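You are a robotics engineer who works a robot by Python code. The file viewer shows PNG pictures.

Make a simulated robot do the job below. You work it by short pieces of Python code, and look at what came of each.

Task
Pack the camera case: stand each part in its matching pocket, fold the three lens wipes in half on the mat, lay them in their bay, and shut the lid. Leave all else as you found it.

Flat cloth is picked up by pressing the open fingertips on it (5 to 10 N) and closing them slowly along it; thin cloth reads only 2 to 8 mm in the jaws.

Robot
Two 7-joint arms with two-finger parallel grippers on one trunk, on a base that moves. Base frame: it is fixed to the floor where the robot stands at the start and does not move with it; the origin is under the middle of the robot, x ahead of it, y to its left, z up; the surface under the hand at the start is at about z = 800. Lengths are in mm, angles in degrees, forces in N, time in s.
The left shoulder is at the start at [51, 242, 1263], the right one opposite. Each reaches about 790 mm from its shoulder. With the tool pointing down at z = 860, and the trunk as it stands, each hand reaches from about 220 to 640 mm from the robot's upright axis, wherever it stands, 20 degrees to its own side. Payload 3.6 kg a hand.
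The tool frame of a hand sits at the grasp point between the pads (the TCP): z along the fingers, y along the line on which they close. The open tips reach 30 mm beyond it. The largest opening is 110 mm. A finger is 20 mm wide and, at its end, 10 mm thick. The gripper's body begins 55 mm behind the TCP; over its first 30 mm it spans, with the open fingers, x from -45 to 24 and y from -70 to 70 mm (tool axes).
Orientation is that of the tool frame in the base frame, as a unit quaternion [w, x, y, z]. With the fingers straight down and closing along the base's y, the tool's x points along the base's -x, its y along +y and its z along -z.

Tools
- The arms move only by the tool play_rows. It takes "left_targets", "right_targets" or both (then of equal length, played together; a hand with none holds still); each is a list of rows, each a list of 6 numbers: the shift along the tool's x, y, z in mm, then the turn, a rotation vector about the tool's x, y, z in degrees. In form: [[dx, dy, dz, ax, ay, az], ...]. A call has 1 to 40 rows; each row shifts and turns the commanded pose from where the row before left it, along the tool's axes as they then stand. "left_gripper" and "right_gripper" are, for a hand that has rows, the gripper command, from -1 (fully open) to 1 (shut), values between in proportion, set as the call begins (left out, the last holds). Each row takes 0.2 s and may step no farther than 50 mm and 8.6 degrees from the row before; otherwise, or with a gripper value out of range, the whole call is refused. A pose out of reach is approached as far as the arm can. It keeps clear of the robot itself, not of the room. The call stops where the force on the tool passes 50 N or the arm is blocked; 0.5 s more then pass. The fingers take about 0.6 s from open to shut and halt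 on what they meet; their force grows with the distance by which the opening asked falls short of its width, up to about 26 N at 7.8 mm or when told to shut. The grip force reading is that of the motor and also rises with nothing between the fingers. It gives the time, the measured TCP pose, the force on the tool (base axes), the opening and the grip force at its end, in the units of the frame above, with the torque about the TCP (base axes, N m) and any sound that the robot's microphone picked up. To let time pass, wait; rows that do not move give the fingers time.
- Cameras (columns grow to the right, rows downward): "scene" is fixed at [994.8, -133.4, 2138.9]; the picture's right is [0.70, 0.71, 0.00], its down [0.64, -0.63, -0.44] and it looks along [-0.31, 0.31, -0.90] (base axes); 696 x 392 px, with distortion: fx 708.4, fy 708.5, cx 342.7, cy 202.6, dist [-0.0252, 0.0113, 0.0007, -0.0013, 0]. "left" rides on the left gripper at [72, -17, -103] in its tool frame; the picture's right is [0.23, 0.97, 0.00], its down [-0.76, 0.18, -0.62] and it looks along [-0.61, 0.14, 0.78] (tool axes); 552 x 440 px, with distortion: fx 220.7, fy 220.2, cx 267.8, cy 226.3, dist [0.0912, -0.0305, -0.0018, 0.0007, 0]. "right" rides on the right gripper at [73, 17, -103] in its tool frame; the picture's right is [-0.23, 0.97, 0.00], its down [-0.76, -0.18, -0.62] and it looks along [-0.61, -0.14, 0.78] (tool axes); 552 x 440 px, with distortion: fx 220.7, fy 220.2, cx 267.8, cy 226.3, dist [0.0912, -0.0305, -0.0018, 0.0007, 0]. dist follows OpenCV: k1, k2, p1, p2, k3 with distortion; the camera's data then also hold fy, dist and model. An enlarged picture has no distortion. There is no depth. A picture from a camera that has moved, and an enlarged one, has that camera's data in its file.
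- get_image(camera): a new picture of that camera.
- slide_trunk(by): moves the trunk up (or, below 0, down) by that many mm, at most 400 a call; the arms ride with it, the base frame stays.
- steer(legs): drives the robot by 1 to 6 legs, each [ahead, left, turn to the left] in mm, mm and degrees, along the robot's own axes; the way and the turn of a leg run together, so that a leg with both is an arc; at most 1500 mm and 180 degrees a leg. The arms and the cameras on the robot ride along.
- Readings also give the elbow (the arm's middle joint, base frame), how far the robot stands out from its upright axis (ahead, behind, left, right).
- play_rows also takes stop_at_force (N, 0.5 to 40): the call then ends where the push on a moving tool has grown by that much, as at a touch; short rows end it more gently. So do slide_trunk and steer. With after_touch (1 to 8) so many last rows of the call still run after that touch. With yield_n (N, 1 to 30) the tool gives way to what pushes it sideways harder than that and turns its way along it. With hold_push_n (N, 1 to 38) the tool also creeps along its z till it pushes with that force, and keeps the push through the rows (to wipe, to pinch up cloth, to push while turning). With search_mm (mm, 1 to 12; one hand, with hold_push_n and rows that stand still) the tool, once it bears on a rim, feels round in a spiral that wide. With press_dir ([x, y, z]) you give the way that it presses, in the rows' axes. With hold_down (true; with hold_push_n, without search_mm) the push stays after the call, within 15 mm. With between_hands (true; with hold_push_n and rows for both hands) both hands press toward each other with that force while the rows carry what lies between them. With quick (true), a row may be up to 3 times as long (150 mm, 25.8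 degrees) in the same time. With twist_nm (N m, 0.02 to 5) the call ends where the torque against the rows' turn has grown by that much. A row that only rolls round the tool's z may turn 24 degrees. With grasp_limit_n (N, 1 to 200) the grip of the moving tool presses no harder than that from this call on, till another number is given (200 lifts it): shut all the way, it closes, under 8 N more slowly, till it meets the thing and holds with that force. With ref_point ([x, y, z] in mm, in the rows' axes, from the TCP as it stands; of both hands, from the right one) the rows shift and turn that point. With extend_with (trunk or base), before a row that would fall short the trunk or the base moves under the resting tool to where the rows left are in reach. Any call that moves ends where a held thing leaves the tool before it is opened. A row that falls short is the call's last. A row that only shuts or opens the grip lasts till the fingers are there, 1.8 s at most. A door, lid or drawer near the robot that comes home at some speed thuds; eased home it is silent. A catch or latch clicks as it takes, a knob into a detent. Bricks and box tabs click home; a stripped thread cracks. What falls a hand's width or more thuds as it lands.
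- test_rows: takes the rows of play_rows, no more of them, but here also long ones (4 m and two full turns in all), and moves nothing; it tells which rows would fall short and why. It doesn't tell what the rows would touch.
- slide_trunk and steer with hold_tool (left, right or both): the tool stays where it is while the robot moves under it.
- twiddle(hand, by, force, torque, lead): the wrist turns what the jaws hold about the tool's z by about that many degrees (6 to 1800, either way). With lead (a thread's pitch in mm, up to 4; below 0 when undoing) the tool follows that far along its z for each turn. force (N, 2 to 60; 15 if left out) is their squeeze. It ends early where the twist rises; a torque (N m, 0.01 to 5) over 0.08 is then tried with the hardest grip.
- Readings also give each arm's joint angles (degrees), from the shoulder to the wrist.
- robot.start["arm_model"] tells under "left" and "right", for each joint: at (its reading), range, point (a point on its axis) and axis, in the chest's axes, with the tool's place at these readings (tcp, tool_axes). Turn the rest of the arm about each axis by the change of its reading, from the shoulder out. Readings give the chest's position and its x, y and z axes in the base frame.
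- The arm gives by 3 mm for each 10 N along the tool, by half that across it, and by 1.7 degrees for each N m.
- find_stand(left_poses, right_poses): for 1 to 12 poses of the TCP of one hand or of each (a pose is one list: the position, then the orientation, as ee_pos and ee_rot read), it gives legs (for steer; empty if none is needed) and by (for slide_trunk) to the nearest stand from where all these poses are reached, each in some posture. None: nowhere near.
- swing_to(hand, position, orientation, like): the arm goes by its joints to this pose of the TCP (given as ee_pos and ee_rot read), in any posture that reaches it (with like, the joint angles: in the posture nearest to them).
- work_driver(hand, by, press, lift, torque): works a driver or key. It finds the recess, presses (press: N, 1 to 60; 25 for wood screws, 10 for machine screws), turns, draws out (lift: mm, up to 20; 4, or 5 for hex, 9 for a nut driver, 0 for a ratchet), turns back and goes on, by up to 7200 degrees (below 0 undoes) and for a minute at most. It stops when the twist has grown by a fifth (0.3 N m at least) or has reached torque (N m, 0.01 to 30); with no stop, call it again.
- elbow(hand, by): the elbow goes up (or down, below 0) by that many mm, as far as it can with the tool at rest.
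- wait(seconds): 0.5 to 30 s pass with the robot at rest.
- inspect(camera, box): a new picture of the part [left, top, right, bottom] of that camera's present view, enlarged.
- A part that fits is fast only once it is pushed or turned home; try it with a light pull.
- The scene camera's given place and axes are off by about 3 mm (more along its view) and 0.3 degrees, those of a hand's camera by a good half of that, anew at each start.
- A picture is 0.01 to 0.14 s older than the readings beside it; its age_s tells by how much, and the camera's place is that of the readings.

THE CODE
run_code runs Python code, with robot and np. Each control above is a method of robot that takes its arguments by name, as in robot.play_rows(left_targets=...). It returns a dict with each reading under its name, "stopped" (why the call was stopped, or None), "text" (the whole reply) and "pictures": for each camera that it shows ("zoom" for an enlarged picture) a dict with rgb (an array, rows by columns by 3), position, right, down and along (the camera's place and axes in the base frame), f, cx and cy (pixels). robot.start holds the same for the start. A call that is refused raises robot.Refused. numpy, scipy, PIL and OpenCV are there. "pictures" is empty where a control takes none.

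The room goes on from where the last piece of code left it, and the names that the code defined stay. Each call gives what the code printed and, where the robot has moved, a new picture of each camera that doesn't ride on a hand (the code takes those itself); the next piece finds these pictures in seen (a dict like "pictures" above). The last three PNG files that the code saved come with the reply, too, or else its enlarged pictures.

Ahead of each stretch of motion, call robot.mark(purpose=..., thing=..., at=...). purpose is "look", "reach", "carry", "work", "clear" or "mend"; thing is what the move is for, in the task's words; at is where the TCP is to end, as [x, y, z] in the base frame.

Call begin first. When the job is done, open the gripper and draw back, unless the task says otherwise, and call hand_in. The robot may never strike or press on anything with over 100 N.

Request:
begin()

```text
The code runs in /workdir/runs/start0.
t: 0.0
left_ee_pos: [404.7, 273.7, 1207.5]
left_ee_rot: [-0.001, 0.002, 1.0, 0.003]
left_contact_force: [0.0, 0.0, 0.0]
left_ft_torque: [0.0, 0.0, 0.0]
left_opening: 110.1
left_grasp_force: 0.1
left_joint angles: [110.5, 55.8, -86.6, 108.3, 151.4, -130.0, 101.3]
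left_elbow: [243.1, 483.1, 1318.0]
right_ee_pos: [480.4, -131.8, 1138.8]
right_ee_rot: [0.004, 0.003, 1.0, 0.001]
right_contact_force: [0.0, 0.0, 0.0]
right_ft_torque: [0.0, 0.0, 0.0]
right_opening: 110.1
right_grasp_force: 0.1
right_joint angles: [114.7, 27.4, -108.6, 89.8, -101.7, 97.8, -151.2]
right_elbow: [327.0, -361.0, 1351.9]
trunk travel left (down, up): [-378.0, 385.0]
robot x, y, heading: [0.5, 3.2, -0.0]
stands out: [530.0, 320.0, 550.0, 430.0]
chest position: [9.7, 0.3, 1268.0]
chest axes: [[0.9976, 0.0, -0.0697], [0.0, 1.0, -0.0001], [0.0697, 0.0001, 0.9976]]
at 0 s; pictures: scene
```

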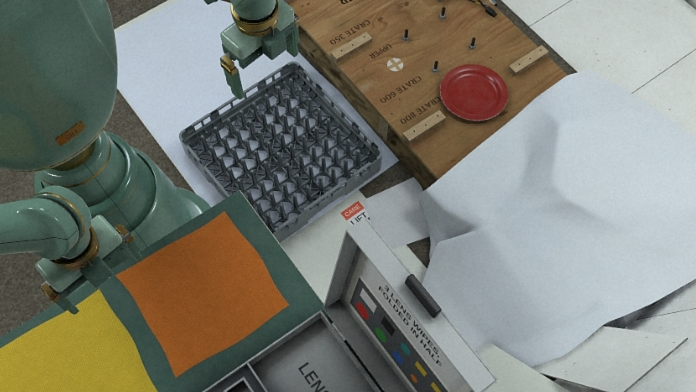

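```python
from PIL import Image
import os
print(robot.start.keys())
print(robot.start['arm_model'])
def save(p,name,scale=1):
    im=Image.fromarray(np.asarray(p['rgb']).astype(np.uint8))
    if scale!=1: im=im.resize((int(im.width*scale),int(im.height*scale)),Image.LANCZOS)
    im.save(name)
L=robot.get_image(camera='left'); R=robot.get_image(camera='right'); S=robot.get_image(camera='scene')
print(L['text'])
for k,v in L['pictures']['left'].items():
    if k!='rgb': print(k,v)
save(S['pictures']['scene'],'s.png',2);save(L['pictures']['left'],'l.png',2);save(R['pictures']['right'],'r.png',2)
```

```text
dict_keys(['stopped', 'text', 't', 'left_ee_pos', 'left_ee_rot', 'left_contact_force', 'left_ft_torque', 'left_opening', 'left_grasp_force', 'left_joint angles', 'left_elbow', 'right_ee_pos', 'right_ee_rot', 'right_contact_force', 'right_ft_torque', 'right_opening', 'right_grasp_force', 'right_joint angles', 'right_elbow', 'trunk travel left (down, up)', 'robot x, y, heading', 'stands out', 'chest position', 'chest axes', 'pictures', 'arm_model'])
{'left': {'at': [110.51, 55.8, -86.61, 108.34, 151.4, -129.97, 101.26], 'range': [[-66.0, 170.0], [-23.0, 147.0], [-147.0, 147.0], [2.0, 144.0], [-164.0, 164.0], [-164.0, 164.0], [-172.0, 172.0]], 'point': [[41.8, 173.6, -2.3], [41.8, 241.6, -2.2], [91.4, 319.0, 15.3], [229.2, 483.3, 66.1], [301.8, 428.0, 97.9], [410.2, 272.7, 148.0], [412.9, 273.0, 93.0]], 'axis': [[0.0, -1.0, -0.0001], [-0.3343, -0.0001, 0.9425], [-0.5297, -0.8271, -0.1879], [0.3798, -0.0332, -0.9245], [-0.5532, 0.7928, -0.2557], [-0.8728, 0.1695, 0.4578], [-0.0502, -0.0049, 0.9987]], 'slides': [False, False, False, False, False, False, False], 'tcp': [419.7, 273.6, -41.8], 'tool_axes': [[-0.9987, 0.0034, -0.0502], [0.0032, 1.0, 0.005], [0.0502, 0.0049, -0.9987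]]}, 'right': {'at': [114.75, 27.38, -108.58, 89.83, -101.71, 97.81, -151.22], 'range': [[-66.0, 170.0], [-23.0, 147.0], [-147.0, 147.0], [2.0, 144.0], [-164.0, 164.0], [-164.0, 164.0], [-172.0, 172.0]], 'point': [[41.8, -173.8, -2.3], [41.8, -241.8, -2.3], [117.9, -284.9, 31.2], [310.8, -360.8, 106.0], [383.2, -296.8, 105.9], [487.0, -132.3, 83.4], [490.4, -132.2, 28.5]], 'axis': [[0.0, -1.0, -0.0001], [0.403, 0.0001, -0.9152], [0.8126, -0.4599, 0.3578], [-0.2479, 0.2829, 0.9266], [0.5298, 0.8403, -0.1148], [-0.3791, 0.7627, -0.524], [0.0621, 0.001, -0.9981]], 'slides': [False, False, False, False, False, False, False], 'tcp': [498.8, -132.1, -106.3], 'tool_axes': [[-0.998, 0.0078, -0.0621], [0.0077, 1.0, 0.0015], [0.0621, 0.001, -0.9981]]}}
taken
position [ 332.4  257.2 1310.3]
right [-0.2231  0.9748  0.0064]
down [0.7638 0.1707 0.6225]
along [ 0.6057  0.1438 -0.7827]
f 220.7
cx 267.8
cy 226.3
fy 220.2
dist [ 0.0912 -0.0305 -0.0018  0.0007  0.    ]
model radial
age_s 0.035
at 0 s; pictures: s.png, l.png, r.png
```

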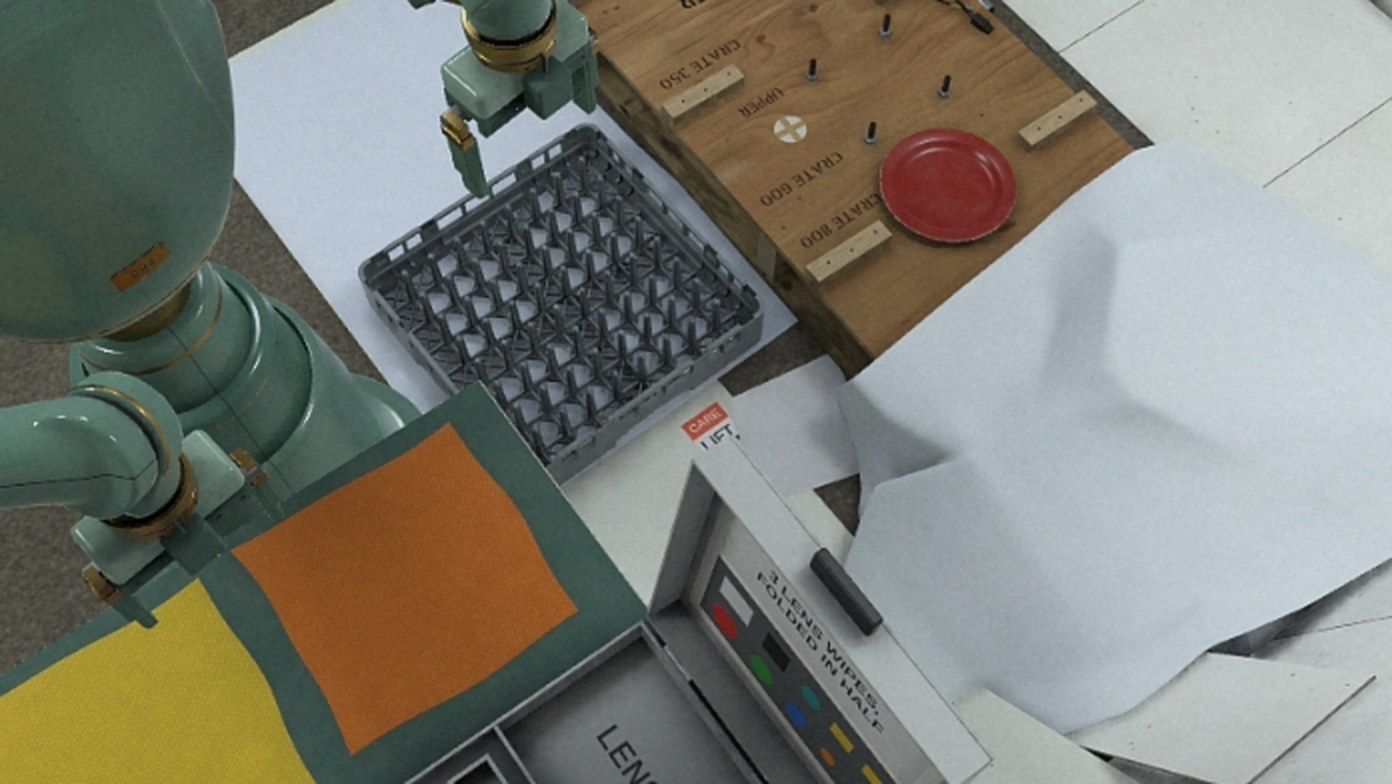

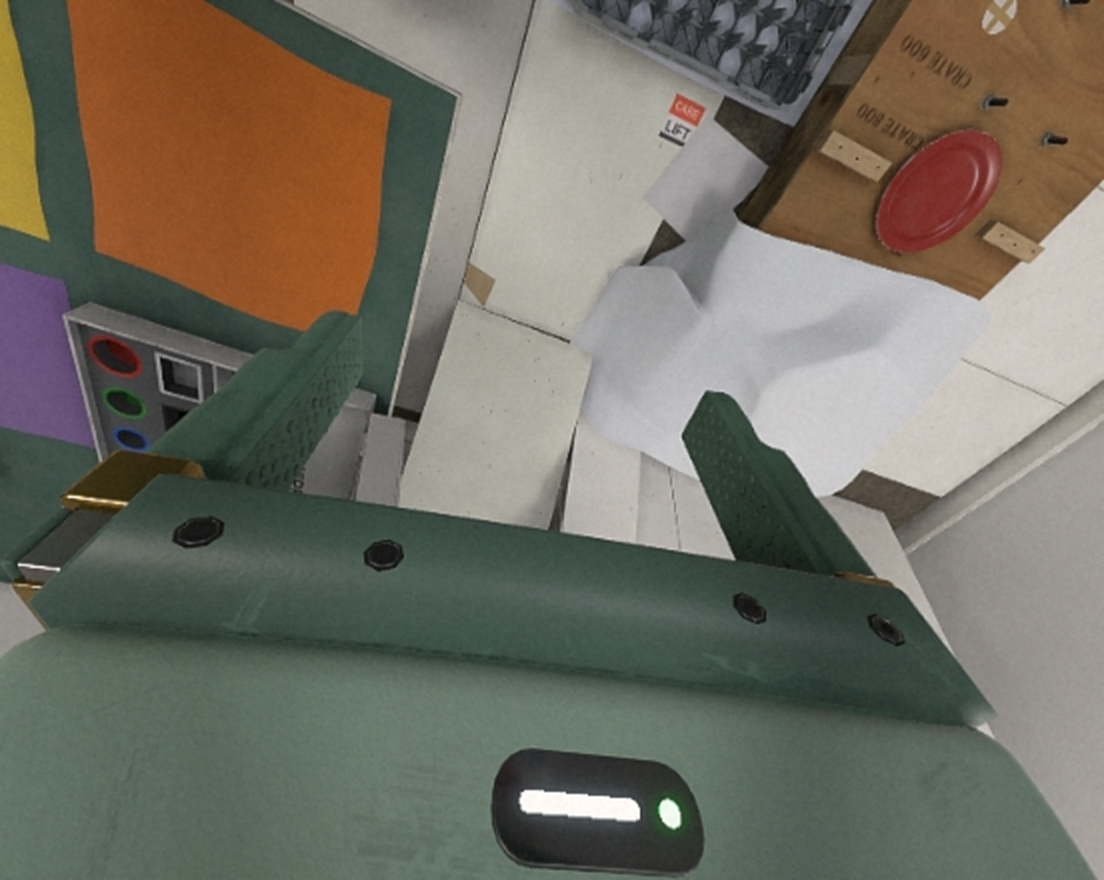

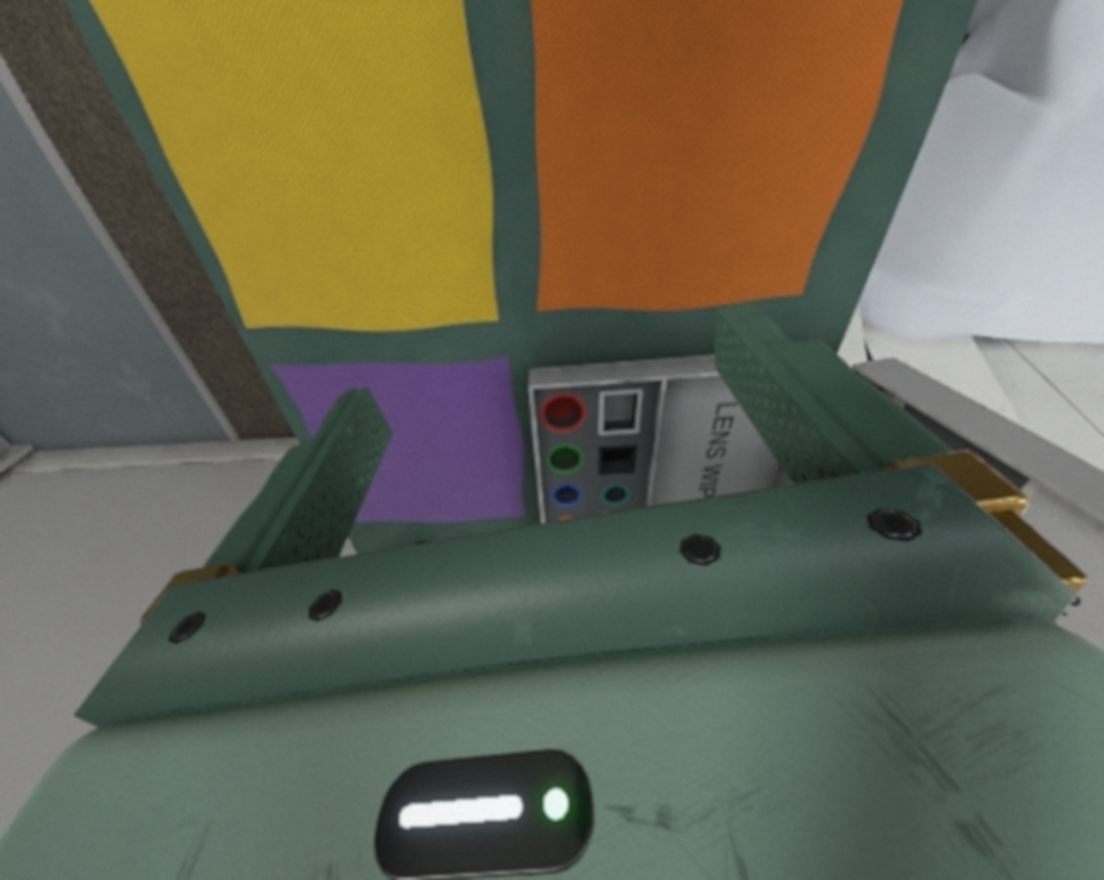

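```python
import cv2
from scipy.spatial.transform import Rotation as Rot
def Kd(p):
    K=np.array([[p['f'],0,p['cx']],[0,p.get('fy',p['f']),p['cy']],[0,0,1.]])
    d=np.array(p['dist'],float) if p.get('dist') is not None else np.zeros(5)
    return K,d
def ray(p,u,v):
    K,d=Kd(p)
    x,y=cv2.undistortPointsIter(np.array([[[u,v]]],float),K,d,None,None,(3,100,1e-9))[0,0]
    r=np.array(p['right'])*x+np.array(p['down'])*y+np.array(p['along'])
    return np.array(p['position'],float),r/np.linalg.norm(r)
def onz(p,u,v,z):
    o,r=ray(p,u,v); return o+r*(z-o[2])/r[2]
def proj(p,P):
    P=np.atleast_2d(np.array(P,float)); K,d=Kd(p)
    Rm=np.array([p['right'],p['down'],p['along']],float)
    Q=(P-np.array(p['position']))@np.linalg.inv(Rm)
    return cv2.projectPoints(Q,np.zeros(3),np.zeros(3),K,d)[0][:,0]
def tri(obs):
    A=np.zeros((3,3));b=np.zeros(3);rs=[]
    for p,u,v in obs:
        o,r=ray(p,u,v);M=np.eye(3)-np.outer(r,r);A+=M;b+=M@o;rs.append((o,M))
    X=np.linalg.solve(A,b)
    return X,[round(float(np.linalg.norm(M@(X-o))),1) for o,M in rs]
def ortho(p,z,x0,x1,y0,y1,res=1.0,grid=50):
    # top view: up = +x, left = +y
    xs=np.arange(x1,x0,-res);ys=np.arange(y1,y0,-res)
    X,Y=np.meshgrid(xs,ys,indexing='ij')
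    P=np.stack([X,Y,np.full_like(X,z)],-1).reshape(-1,3)
    K,d=Kd(p);Rm=np.array([p['right'],p['down'],p['along']],float)
    Q=(P-np.array(p['position']))@np.linalg.inv(Rm)
    x=Q[:,0]/Q[:,2];y=Q[:,1]/Q[:,2];r2=x*x+y*y
    k=1+d[0]*r2+d[1]*r2**2+d[4]*r2**3
    xd=x*k+2*d[2]*x*y+d[3]*(r2+2*x*x);yd=y*k+d[2]*(r2+2*y*y)+2*d[3]*x*y
    u=K[0,0]*xd+K[0,2];v=K[1,1]*yd+K[1,2]
    bad=(Q[:,2]<=0)|(r2>2.9);u[bad]=-100
    im=cv2.remap(np.asarray(p['rgb']).astype(np.uint8),u.reshape(X.shape).astype(np.float32),v.reshape(X.shape).astype(np.float32),cv2.INTER_CUBIC)
    im=np.ascontiguousarray(im)
    if grid:
        ov=im.copy()
        for gx in range(int(np.ceil(x0/grid))*grid,int(x1),grid):
            r=int(round((x1-gx)/res));cv2.line(ov,(0,r),(im.shape[1],r),(255,255,255),1);cv2.putText(im,str(gx),(2,r-2),0,0.4,(0,255,255),1);cv2.putText(ov,str(gx),(2,r-2),0,0.4,(0,255,255),1)
        for gy in range(int(np.ceil(y0/grid))*grid,int(y1),grid):
            c=int(round((y1-gy)/res));cv2.line(ov,(c,0),(c,im.shape[0]),(255,255,255),1);cv2.putText(im,str(gy),(c+2,12),0,0.4,(0,255,255),1);cv2.putText(ov,str(gy),(c+2,12),0,0.4,(0,255,255),1)
        im=cv2.addWeighted(im,0.75,ov,0.25,0)
    return im
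def sv(a,n): Image.fromarray(a).save(n)
S0=S['pictures']['scene'];L0=L['pictures']['left'];R0=R['pictures']['right']
print({k:v for k,v in S0.items() if k!='rgb'})
for n,p in [('s',S0),('l',L0),('r',R0)]:
    sv(ortho(p,800,200,1200,-600,500,1.0),'o'+n+'.png')
```

```text
{'position': array([ 994.8, -133.4, 2138.9]), 'right': array([0.705 , 0.7092, 0.    ]), 'down': array([ 0.6357, -0.632 , -0.4432]), 'along': array([-0.3143,  0.3125, -0.8964]), 'f': 708.4, 'cx': 342.7, 'cy': 202.6, 'fy': 708.5, 'dist': array([-0.0252,  0.0113,  0.0007, -0.0013,  0.    ]), 'model': 'radial', 'age_s': 0.079}
at 0 s; pictures: os.png, ol.png, or.png
```

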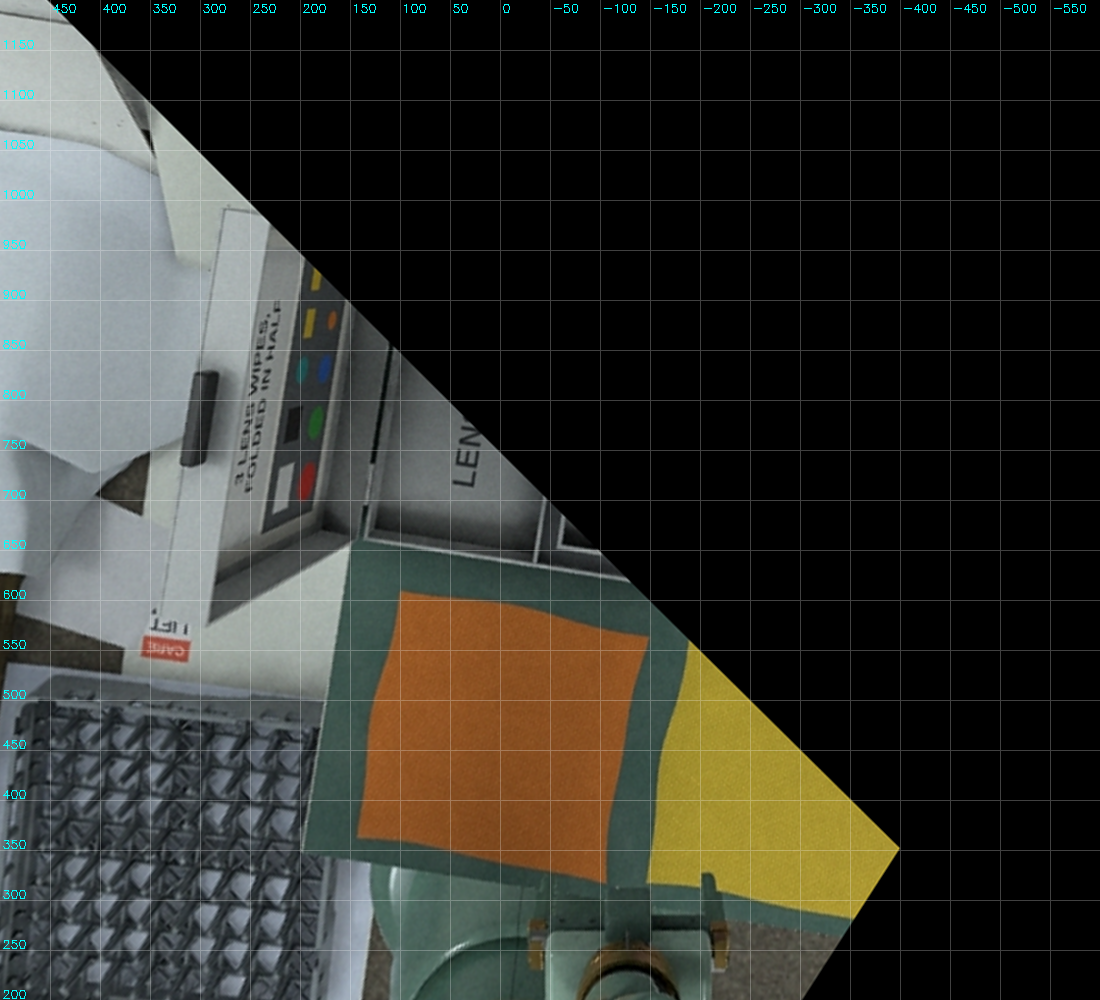

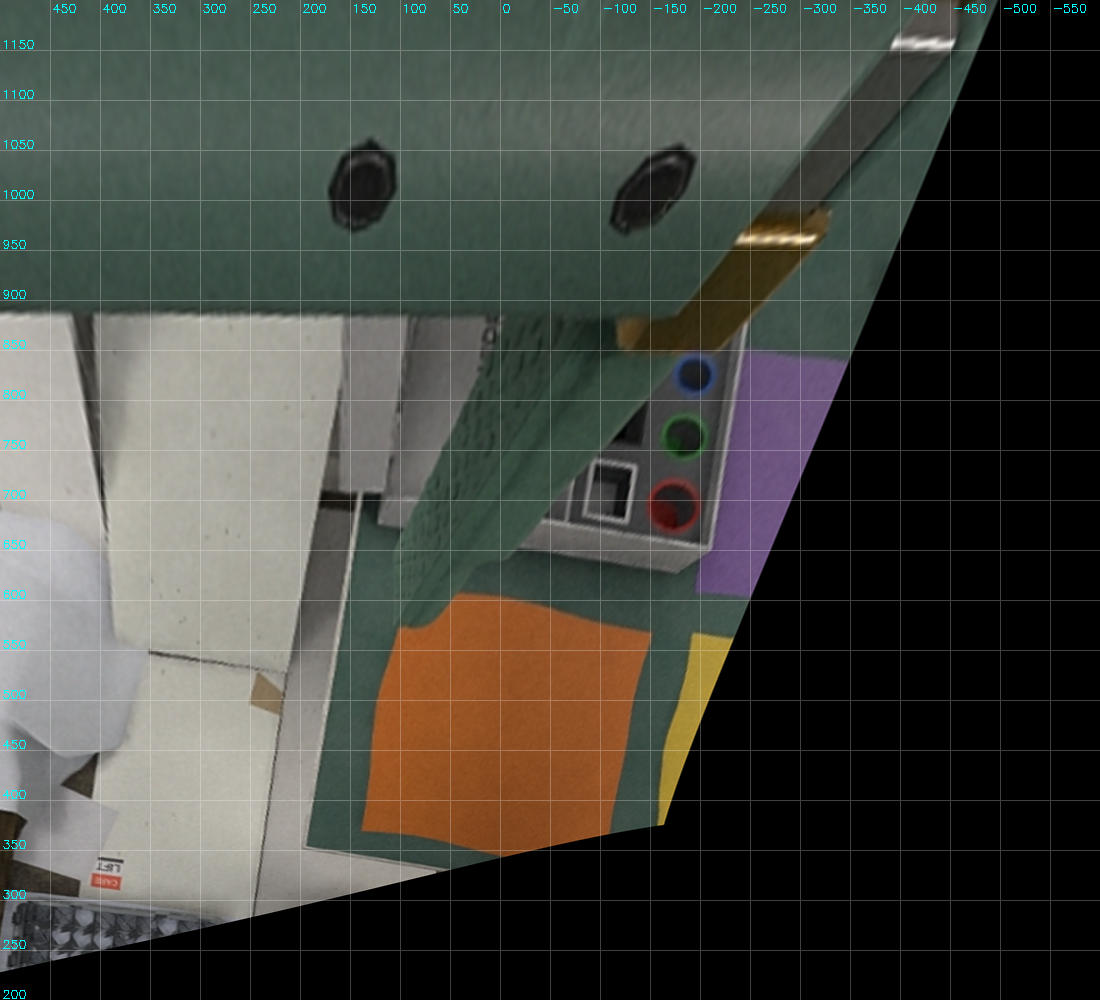

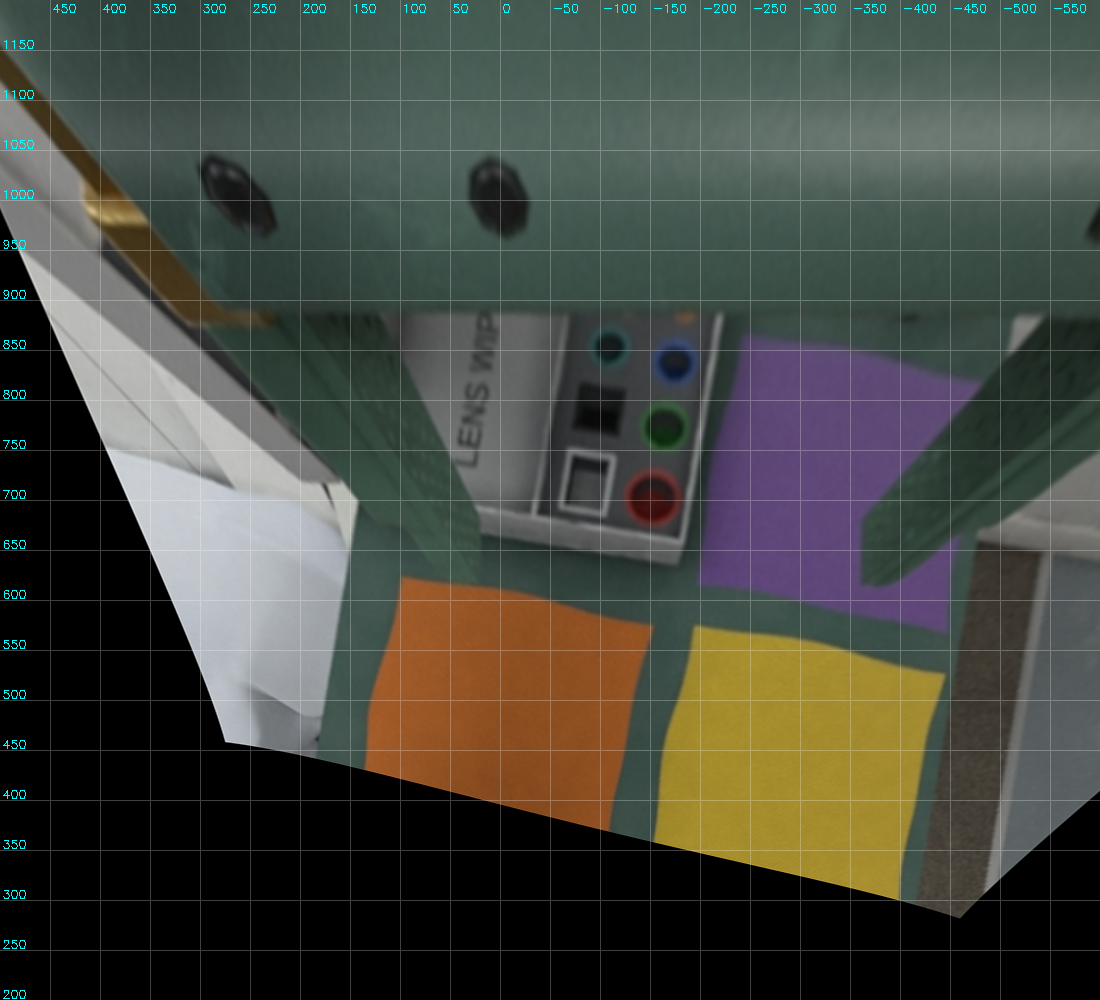

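```python
z=robot.inspect(camera='scene',box=[310,230,520,392]);save(z['pictures']['zoom'],'z1.png');print(z['pictures']['zoom']['rgb'].shape)
z=robot.inspect(camera='right',box=[170,160,400,290]);save(z['pictures']['zoom'],'z2.png',1.5);print({k:v for k,v in z['pictures']['zoom'].items() if k!='rgb'})
z=robot.inspect(camera='left',box=[0,110,220,290]);save(z['pictures']['zoom'],'z3.png',1.5)
```

```text
(390, 696, 3)
{'position': array([ 407. , -115.4, 1240.9]), 'right': array([0.2355, 0.9718, 0.0042]), 'down': array([ 0.7541, -0.1855,  0.63  ]), 'along': array([ 0.613 , -0.1451, -0.7767]), 'f': 542.0, 'cx': 236.3, 'cy': 224.3, 'age_s': 0.041}
at 0 s; pictures: z1.png, z2.png, z3.png
```

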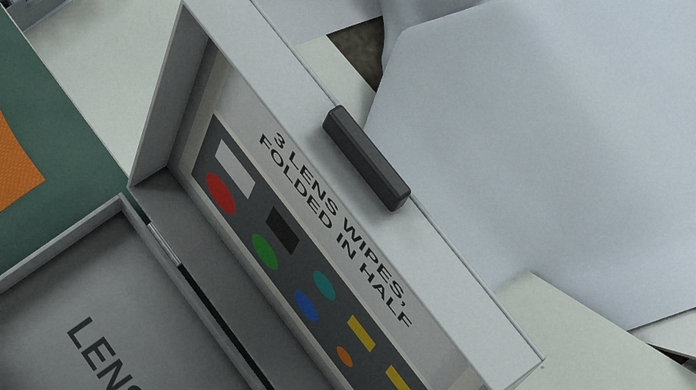

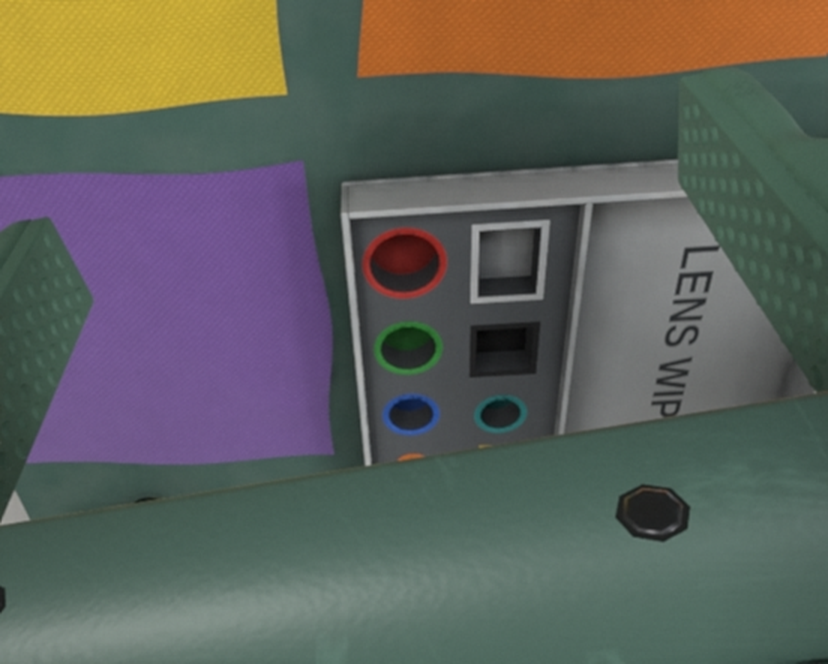

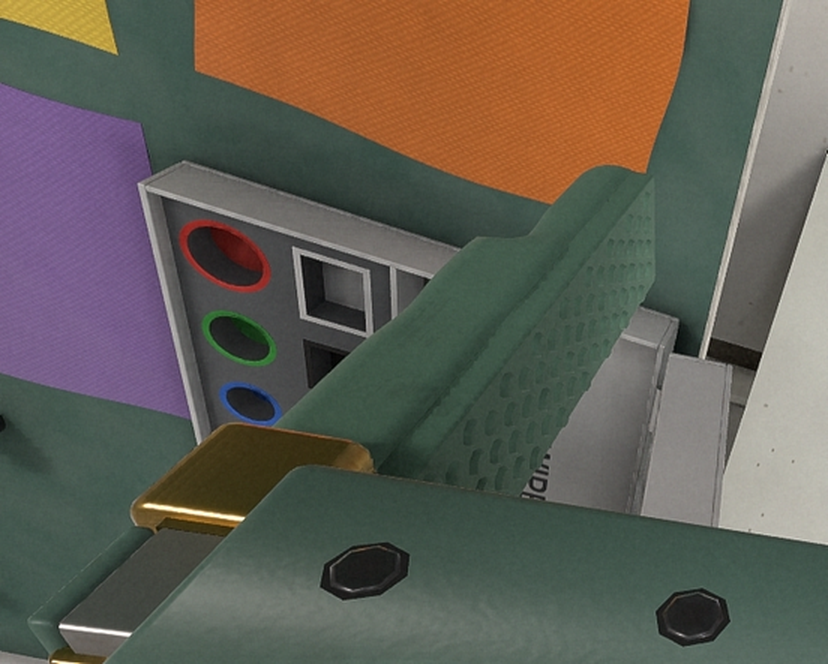

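```python
for n,p in [('s',S0),('l',L0),('r',R0)]:
    sv(ortho(p,0,-800,2200,-1800,1800,3.0,grid=200),'o'+n+'.png')
```

```text
at 0 s; pictures: os.png, ol.png, or.png
```

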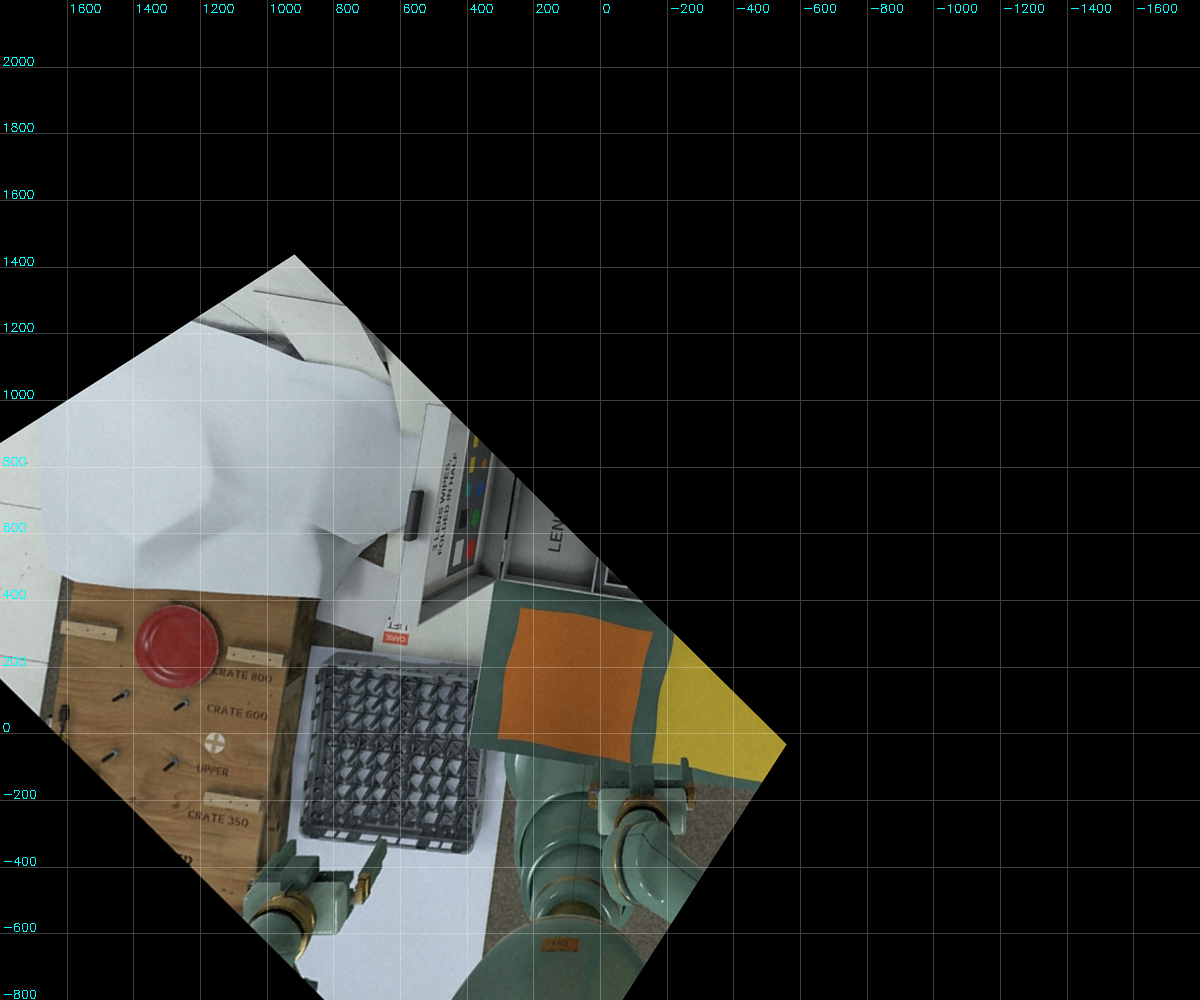

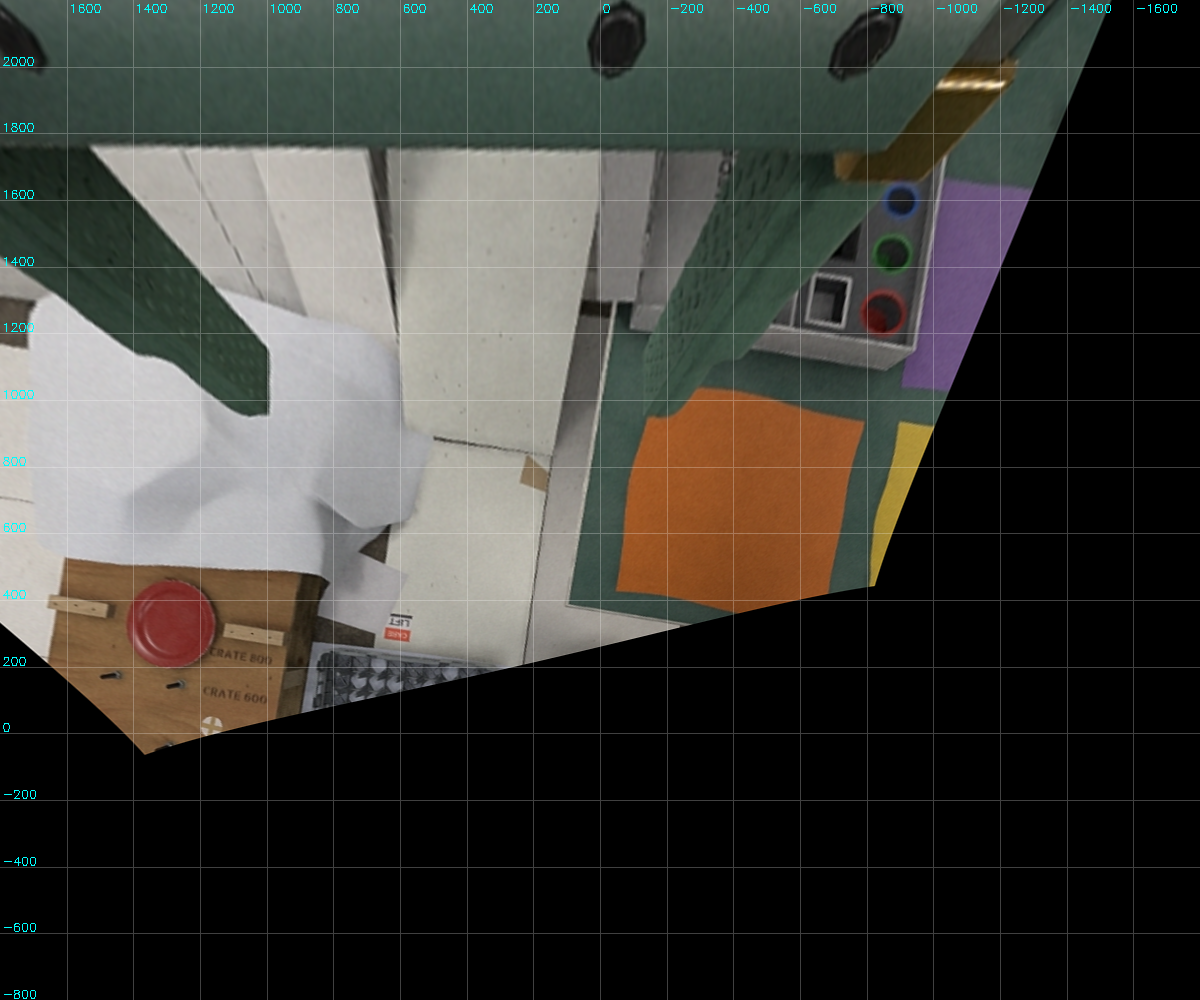

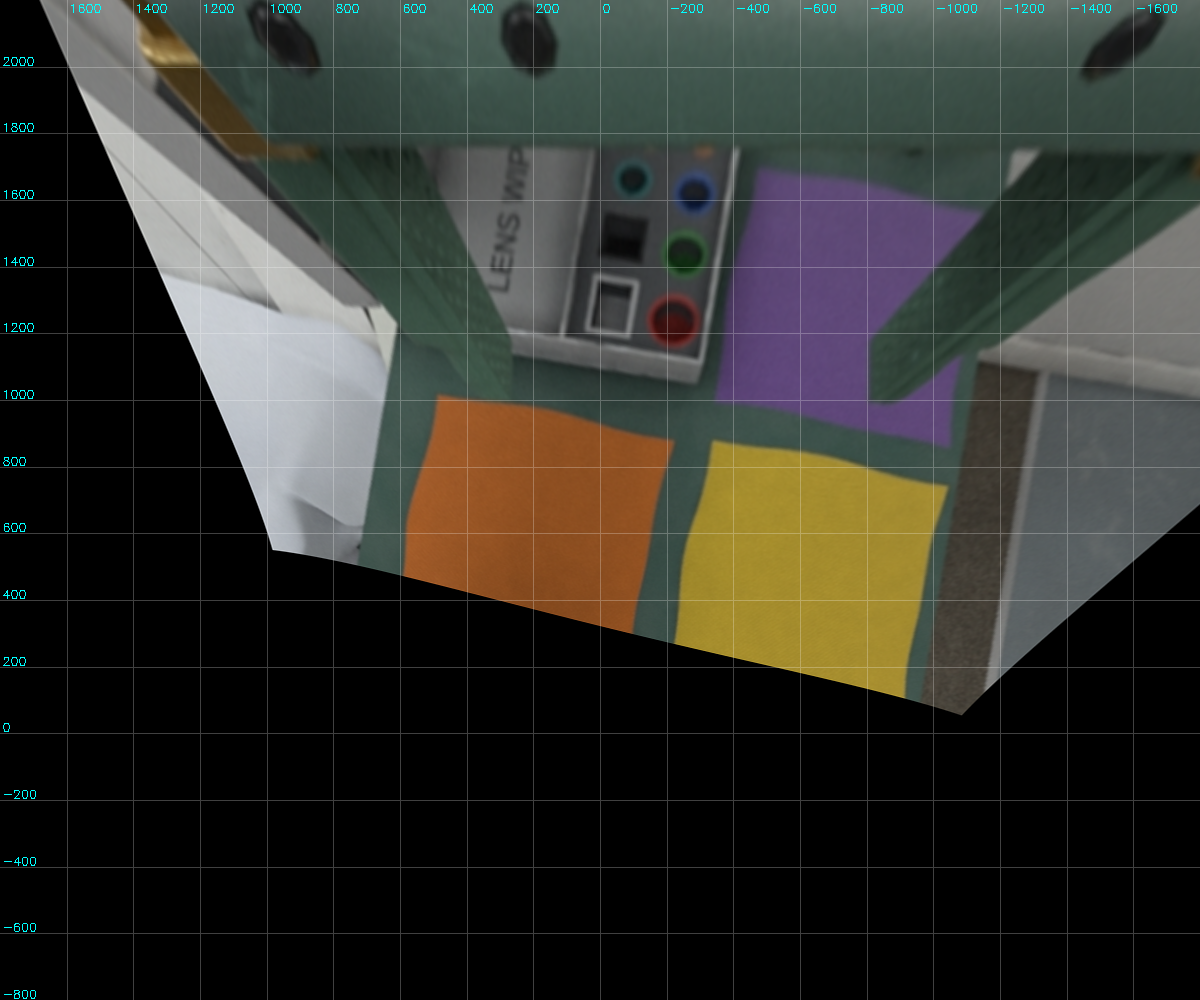

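```python
def quat(Rm):
    q=Rot.from_matrix(Rm).as_quat();return [float(q[3]),float(q[0]),float(q[1]),float(q[2])]
def mat(q): return Rot.from_quat([q[1],q[2],q[3],q[0]]).as_matrix()
DOWN=np.diag([-1.,1,-1])
def Rz(a): return Rot.from_euler('z',a,degrees=True).as_matrix()
def Ry(a): return Rot.from_euler('y',a,degrees=True).as_matrix()
def Rx(a): return Rot.from_euler('x',a,degrees=True).as_matrix()
def ori(yaw,tilt=0,roll=0):
    # yaw: way the camera looks (0 = +x); tilt>0: fingers point forward
    return Rz(yaw)@Ry(-tilt)@Rx(roll)@DOWN
for x in [600,650,700,750,800,850,900,1000]:
    for tilt in [0,30]:
        r=robot.find_stand(right_poses=[[x,-240,835]+quat(ori(0,tilt))])
        print(x,tilt,r['text'] if r else r)
```

```text
600 0 legs: []
by: -200.0
600 30 legs: []
by: -100.0
650 0 legs: [[75.0, 0.0, 0.0]]
by: -200.0
650 30 legs: []
by: -200.0
700 0 legs: [[150.0, 0.0, 0.0]]
by: -100.0
700 30 legs: [[75.0, 0.0, 0.0]]
by: -100.0
750 0 legs: [[225.0, 0.0, 0.0]]
by: -100.0
750 30 legs: [[75.0, 0.0, 0.0]]
by: -200.0
800 0 legs: [[225.0, 0.0, 0.0], [0.0, 0.0, 15.0]]
by: -100.0
800 30 legs: [[225.0, 0.0, 0.0]]
by: -100.0
850 0 legs: [[225.0, 0.0, 0.0], [0.0, 0.0, 30.0]]
by: -100.0
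850 30 legs: [[225.0, 0.0, 0.0]]
by: -100.0
900 0 legs: [[525.0, 375.0, 0.0]]
by: -200.0
900 30 legs: [[225.0, 0.0, 0.0], [0.0, 0.0, 15.0]]
by: -100.0
1000 0 legs: [[525.0, 375.0, 0.0]]
by: -300.0
1000 30 legs: [[525.0, 375.0, 0.0]]
by: -200.0
at 0 s; pictures: scene
```

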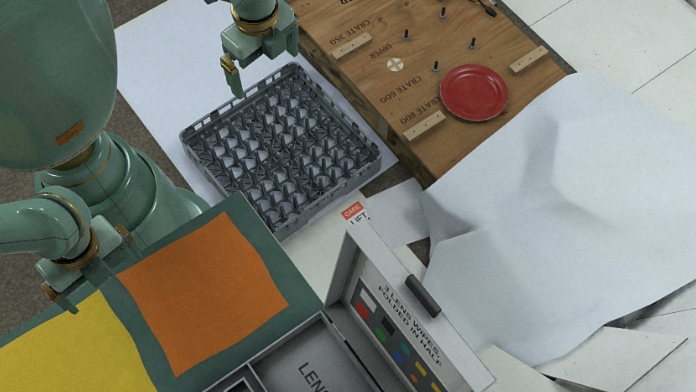

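```python
z=robot.inspect(camera='left',box=[110,0,330,230]);save(z['pictures']['zoom'],'z1.png',1.8)
z=robot.inspect(camera='scene',box=[0,100,300,330]);save(z['pictures']['zoom'],'z2.png',1.8)
z=robot.inspect(camera='right',box=[0,0,260,330]);save(z['pictures']['zoom'],'z3.png',1.8)
```

```text
at 0 s; pictures: z1.png, z2.png, z3.png
```

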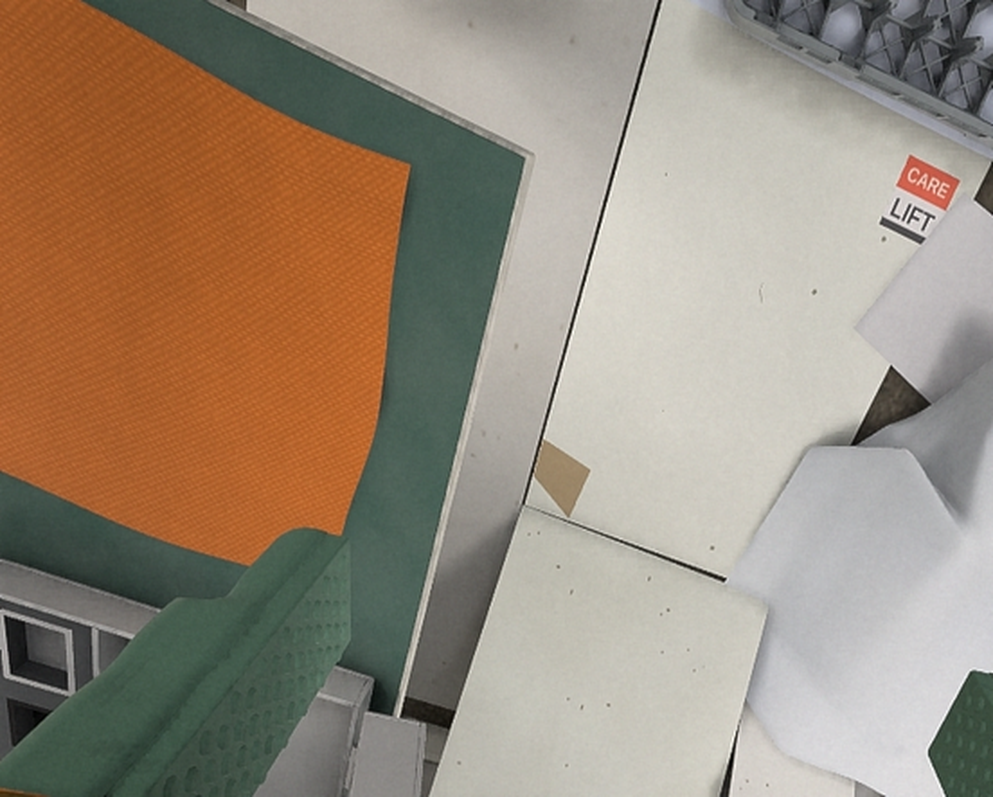

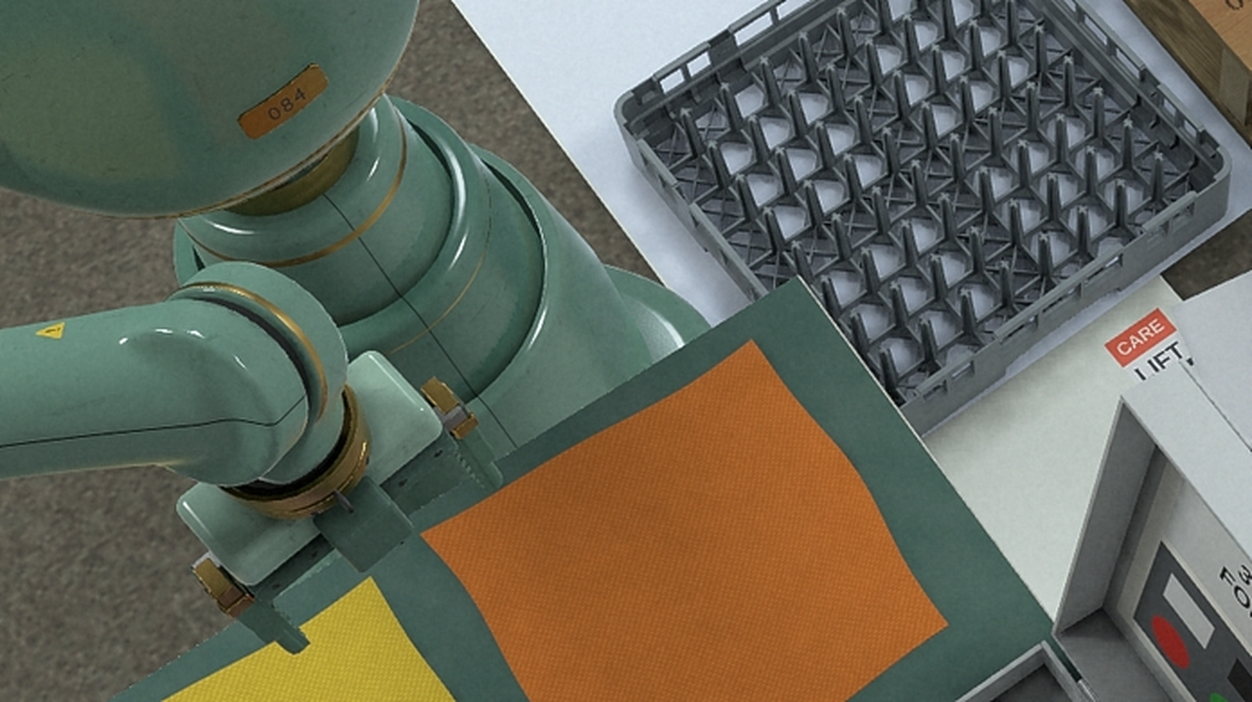

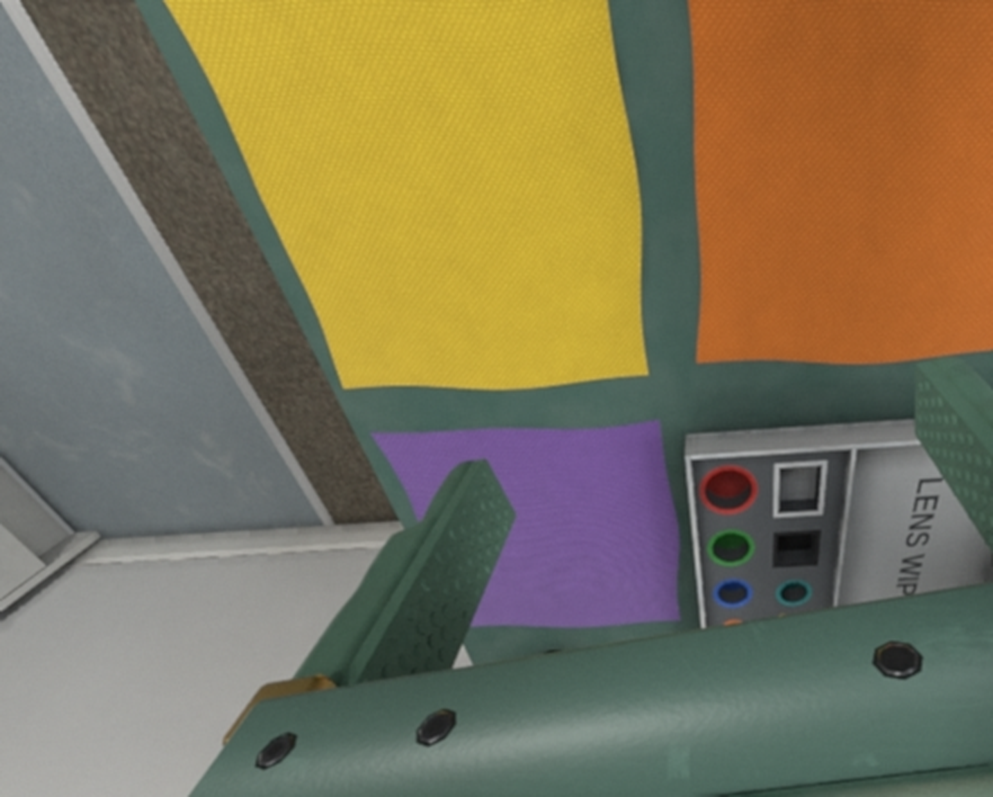

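```python
ST=dict(robot.start)
def upd(r):
    for k,v in r.items():
        if k not in('pictures','text'): ST[k]=v
    return r
def pose(h): return np.array(ST[h+'_ee_pos'],float),mat(ST[h+'_ee_rot'])
def rep(r,hs=('left','right')):
    print('t',r.get('t'),'stopped',r.get('stopped'))
    for h in hs:
        p,Rm=pose(h)
        print(h,np.round(p,1),'z',np.round(Rm[:,2],3),'y',np.round(Rm[:,1],3),'F',ST[h+'_contact_force'],'open',ST[h+'_opening'],'grip',ST[h+'_grasp_force'],'q',ST[h+'_joint angles'])
def poses2rows(p0,R0,ps):
    rows=[];p,Rm=p0,R0
    for p1,R1 in ps:
        d=Rm.T@(p1-p);a=Rot.from_matrix(Rm.T@R1).as_rotvec(degrees=True)
        rows.append([float(v) for v in list(d)+list(a)]);p,Rm=p1,R1
    return rows
def path(p0,R0,wps,step=40,astep=7.5,blend=40,n=None,ease=True):
    # wps: list of (pos, R); corners rounded; returns list of poses
    P=[np.array(p0,float)];Rs=[R0]
    for p,Rm in wps: P.append(np.array(p,float));Rs.append(Rs[-1] if Rm is None else Rm)
    dense=[]
    segs=len(P)-1
    cost=[max(np.linalg.norm(P[i+1]-P[i])/step,np.degrees(Rot.from_matrix(Rs[i].T@Rs[i+1]).magnitude())/astep,1e-6) for i in range(segs)]
    T=np.concatenate([[0],np.cumsum(cost)])
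    def lin(t):
        i=min(max(np.searchsorted(T,t,side='right')-1,0),segs-1);s=(t-T[i])/cost[i]
        rv=Rot.from_matrix(Rs[i].T@Rs[i+1]).as_rotvec()
        return P[i]+s*(P[i+1]-P[i]),Rs[i]@Rot.from_rotvec(rv*s).as_matrix()
    def at(t):
        p,Rm=lin(t)
        for i in range(1,segs):
            b=min(blend/step,cost[i-1]/2,cost[i]/2)
            if b>1e-3 and abs(t-T[i])<b:
                s=(t-T[i]+b)/(2*b);a=lin(T[i]-b)[0];c=lin(T[i]+b)[0]
                p=(1-s)**2*a+2*s*(1-s)*P[i]+s*s*c
        return p,Rm
    tot=T[-1]
    if n is None: n=int(np.ceil(tot-1e-6))+(1 if ease and tot>1.5 else 0)
    n=max(n,1)
    w=np.ones(n)
    if ease and n>=3: w[0]=0.5;w[-1]=0.5
    ts=np.cumsum(w)/w.sum()*tot
    return [at(t) for t in ts]
def mkrows(h,wps,**k):
    p0,R0=pose(h);return poses2rows(p0,R0,path(p0,R0,wps,**k))
def test(h,wps,**k):
    r=robot.test_rows(**{h+'_targets':mkrows(h,wps,**k)});print(r['text']);return r
def go(h,wps,grip=None,step=40,astep=7.5,blend=40,n=None,ease=True,quiet=False,**k):
    rows=mkrows(h,wps,step=step,astep=astep,blend=blend,n=n,ease=ease)
    if grip is not None: k[h+'_gripper']=grip
    r=None
    for i in range(0,len(rows),40):
        r=upd(robot.play_rows(**{h+'_targets':rows[i:i+40]},**k))
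        if r['stopped']: break
    if not quiet: rep(r,(h,))
    return r
def pic(c): return robot.get_image(camera=c)['pictures'][c]
def zoom(c,box): return robot.inspect(camera=c,box=[int(b) for b in box])['pictures']['zoom']
test('right',[([440,-380,1170],ori(-65,5))])
```

```text
every row is in reach
at 0 s; pictures: scene
```

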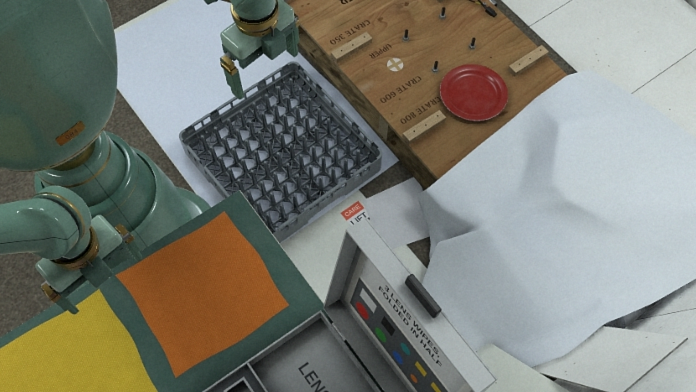

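```python
robot.mark(purpose='look',thing='the parts and the floor beside the table',at=[420,-420,1170])
r=go('right',[([420,-420,1170],ori(-65,5))])
R1=pic('right');save(R1,'r.png',2)
sv(ortho(R1,0,-800,1600,-2200,400,3.0,grid=200),'or.png')
```

```text
t 2.5 stopped None
right [ 419.1 -419.4 1170.3] z [ 0.04  -0.082 -0.996] y [0.906 0.423 0.001] F [0.2, 0.0, 0.0] open 110.1 grip 0.0 q [131.1, 68.4, -119.6, 101.4, -119.1, 114.0, -123.0]
at 3 s; pictures: scene, r.png, or.png
```

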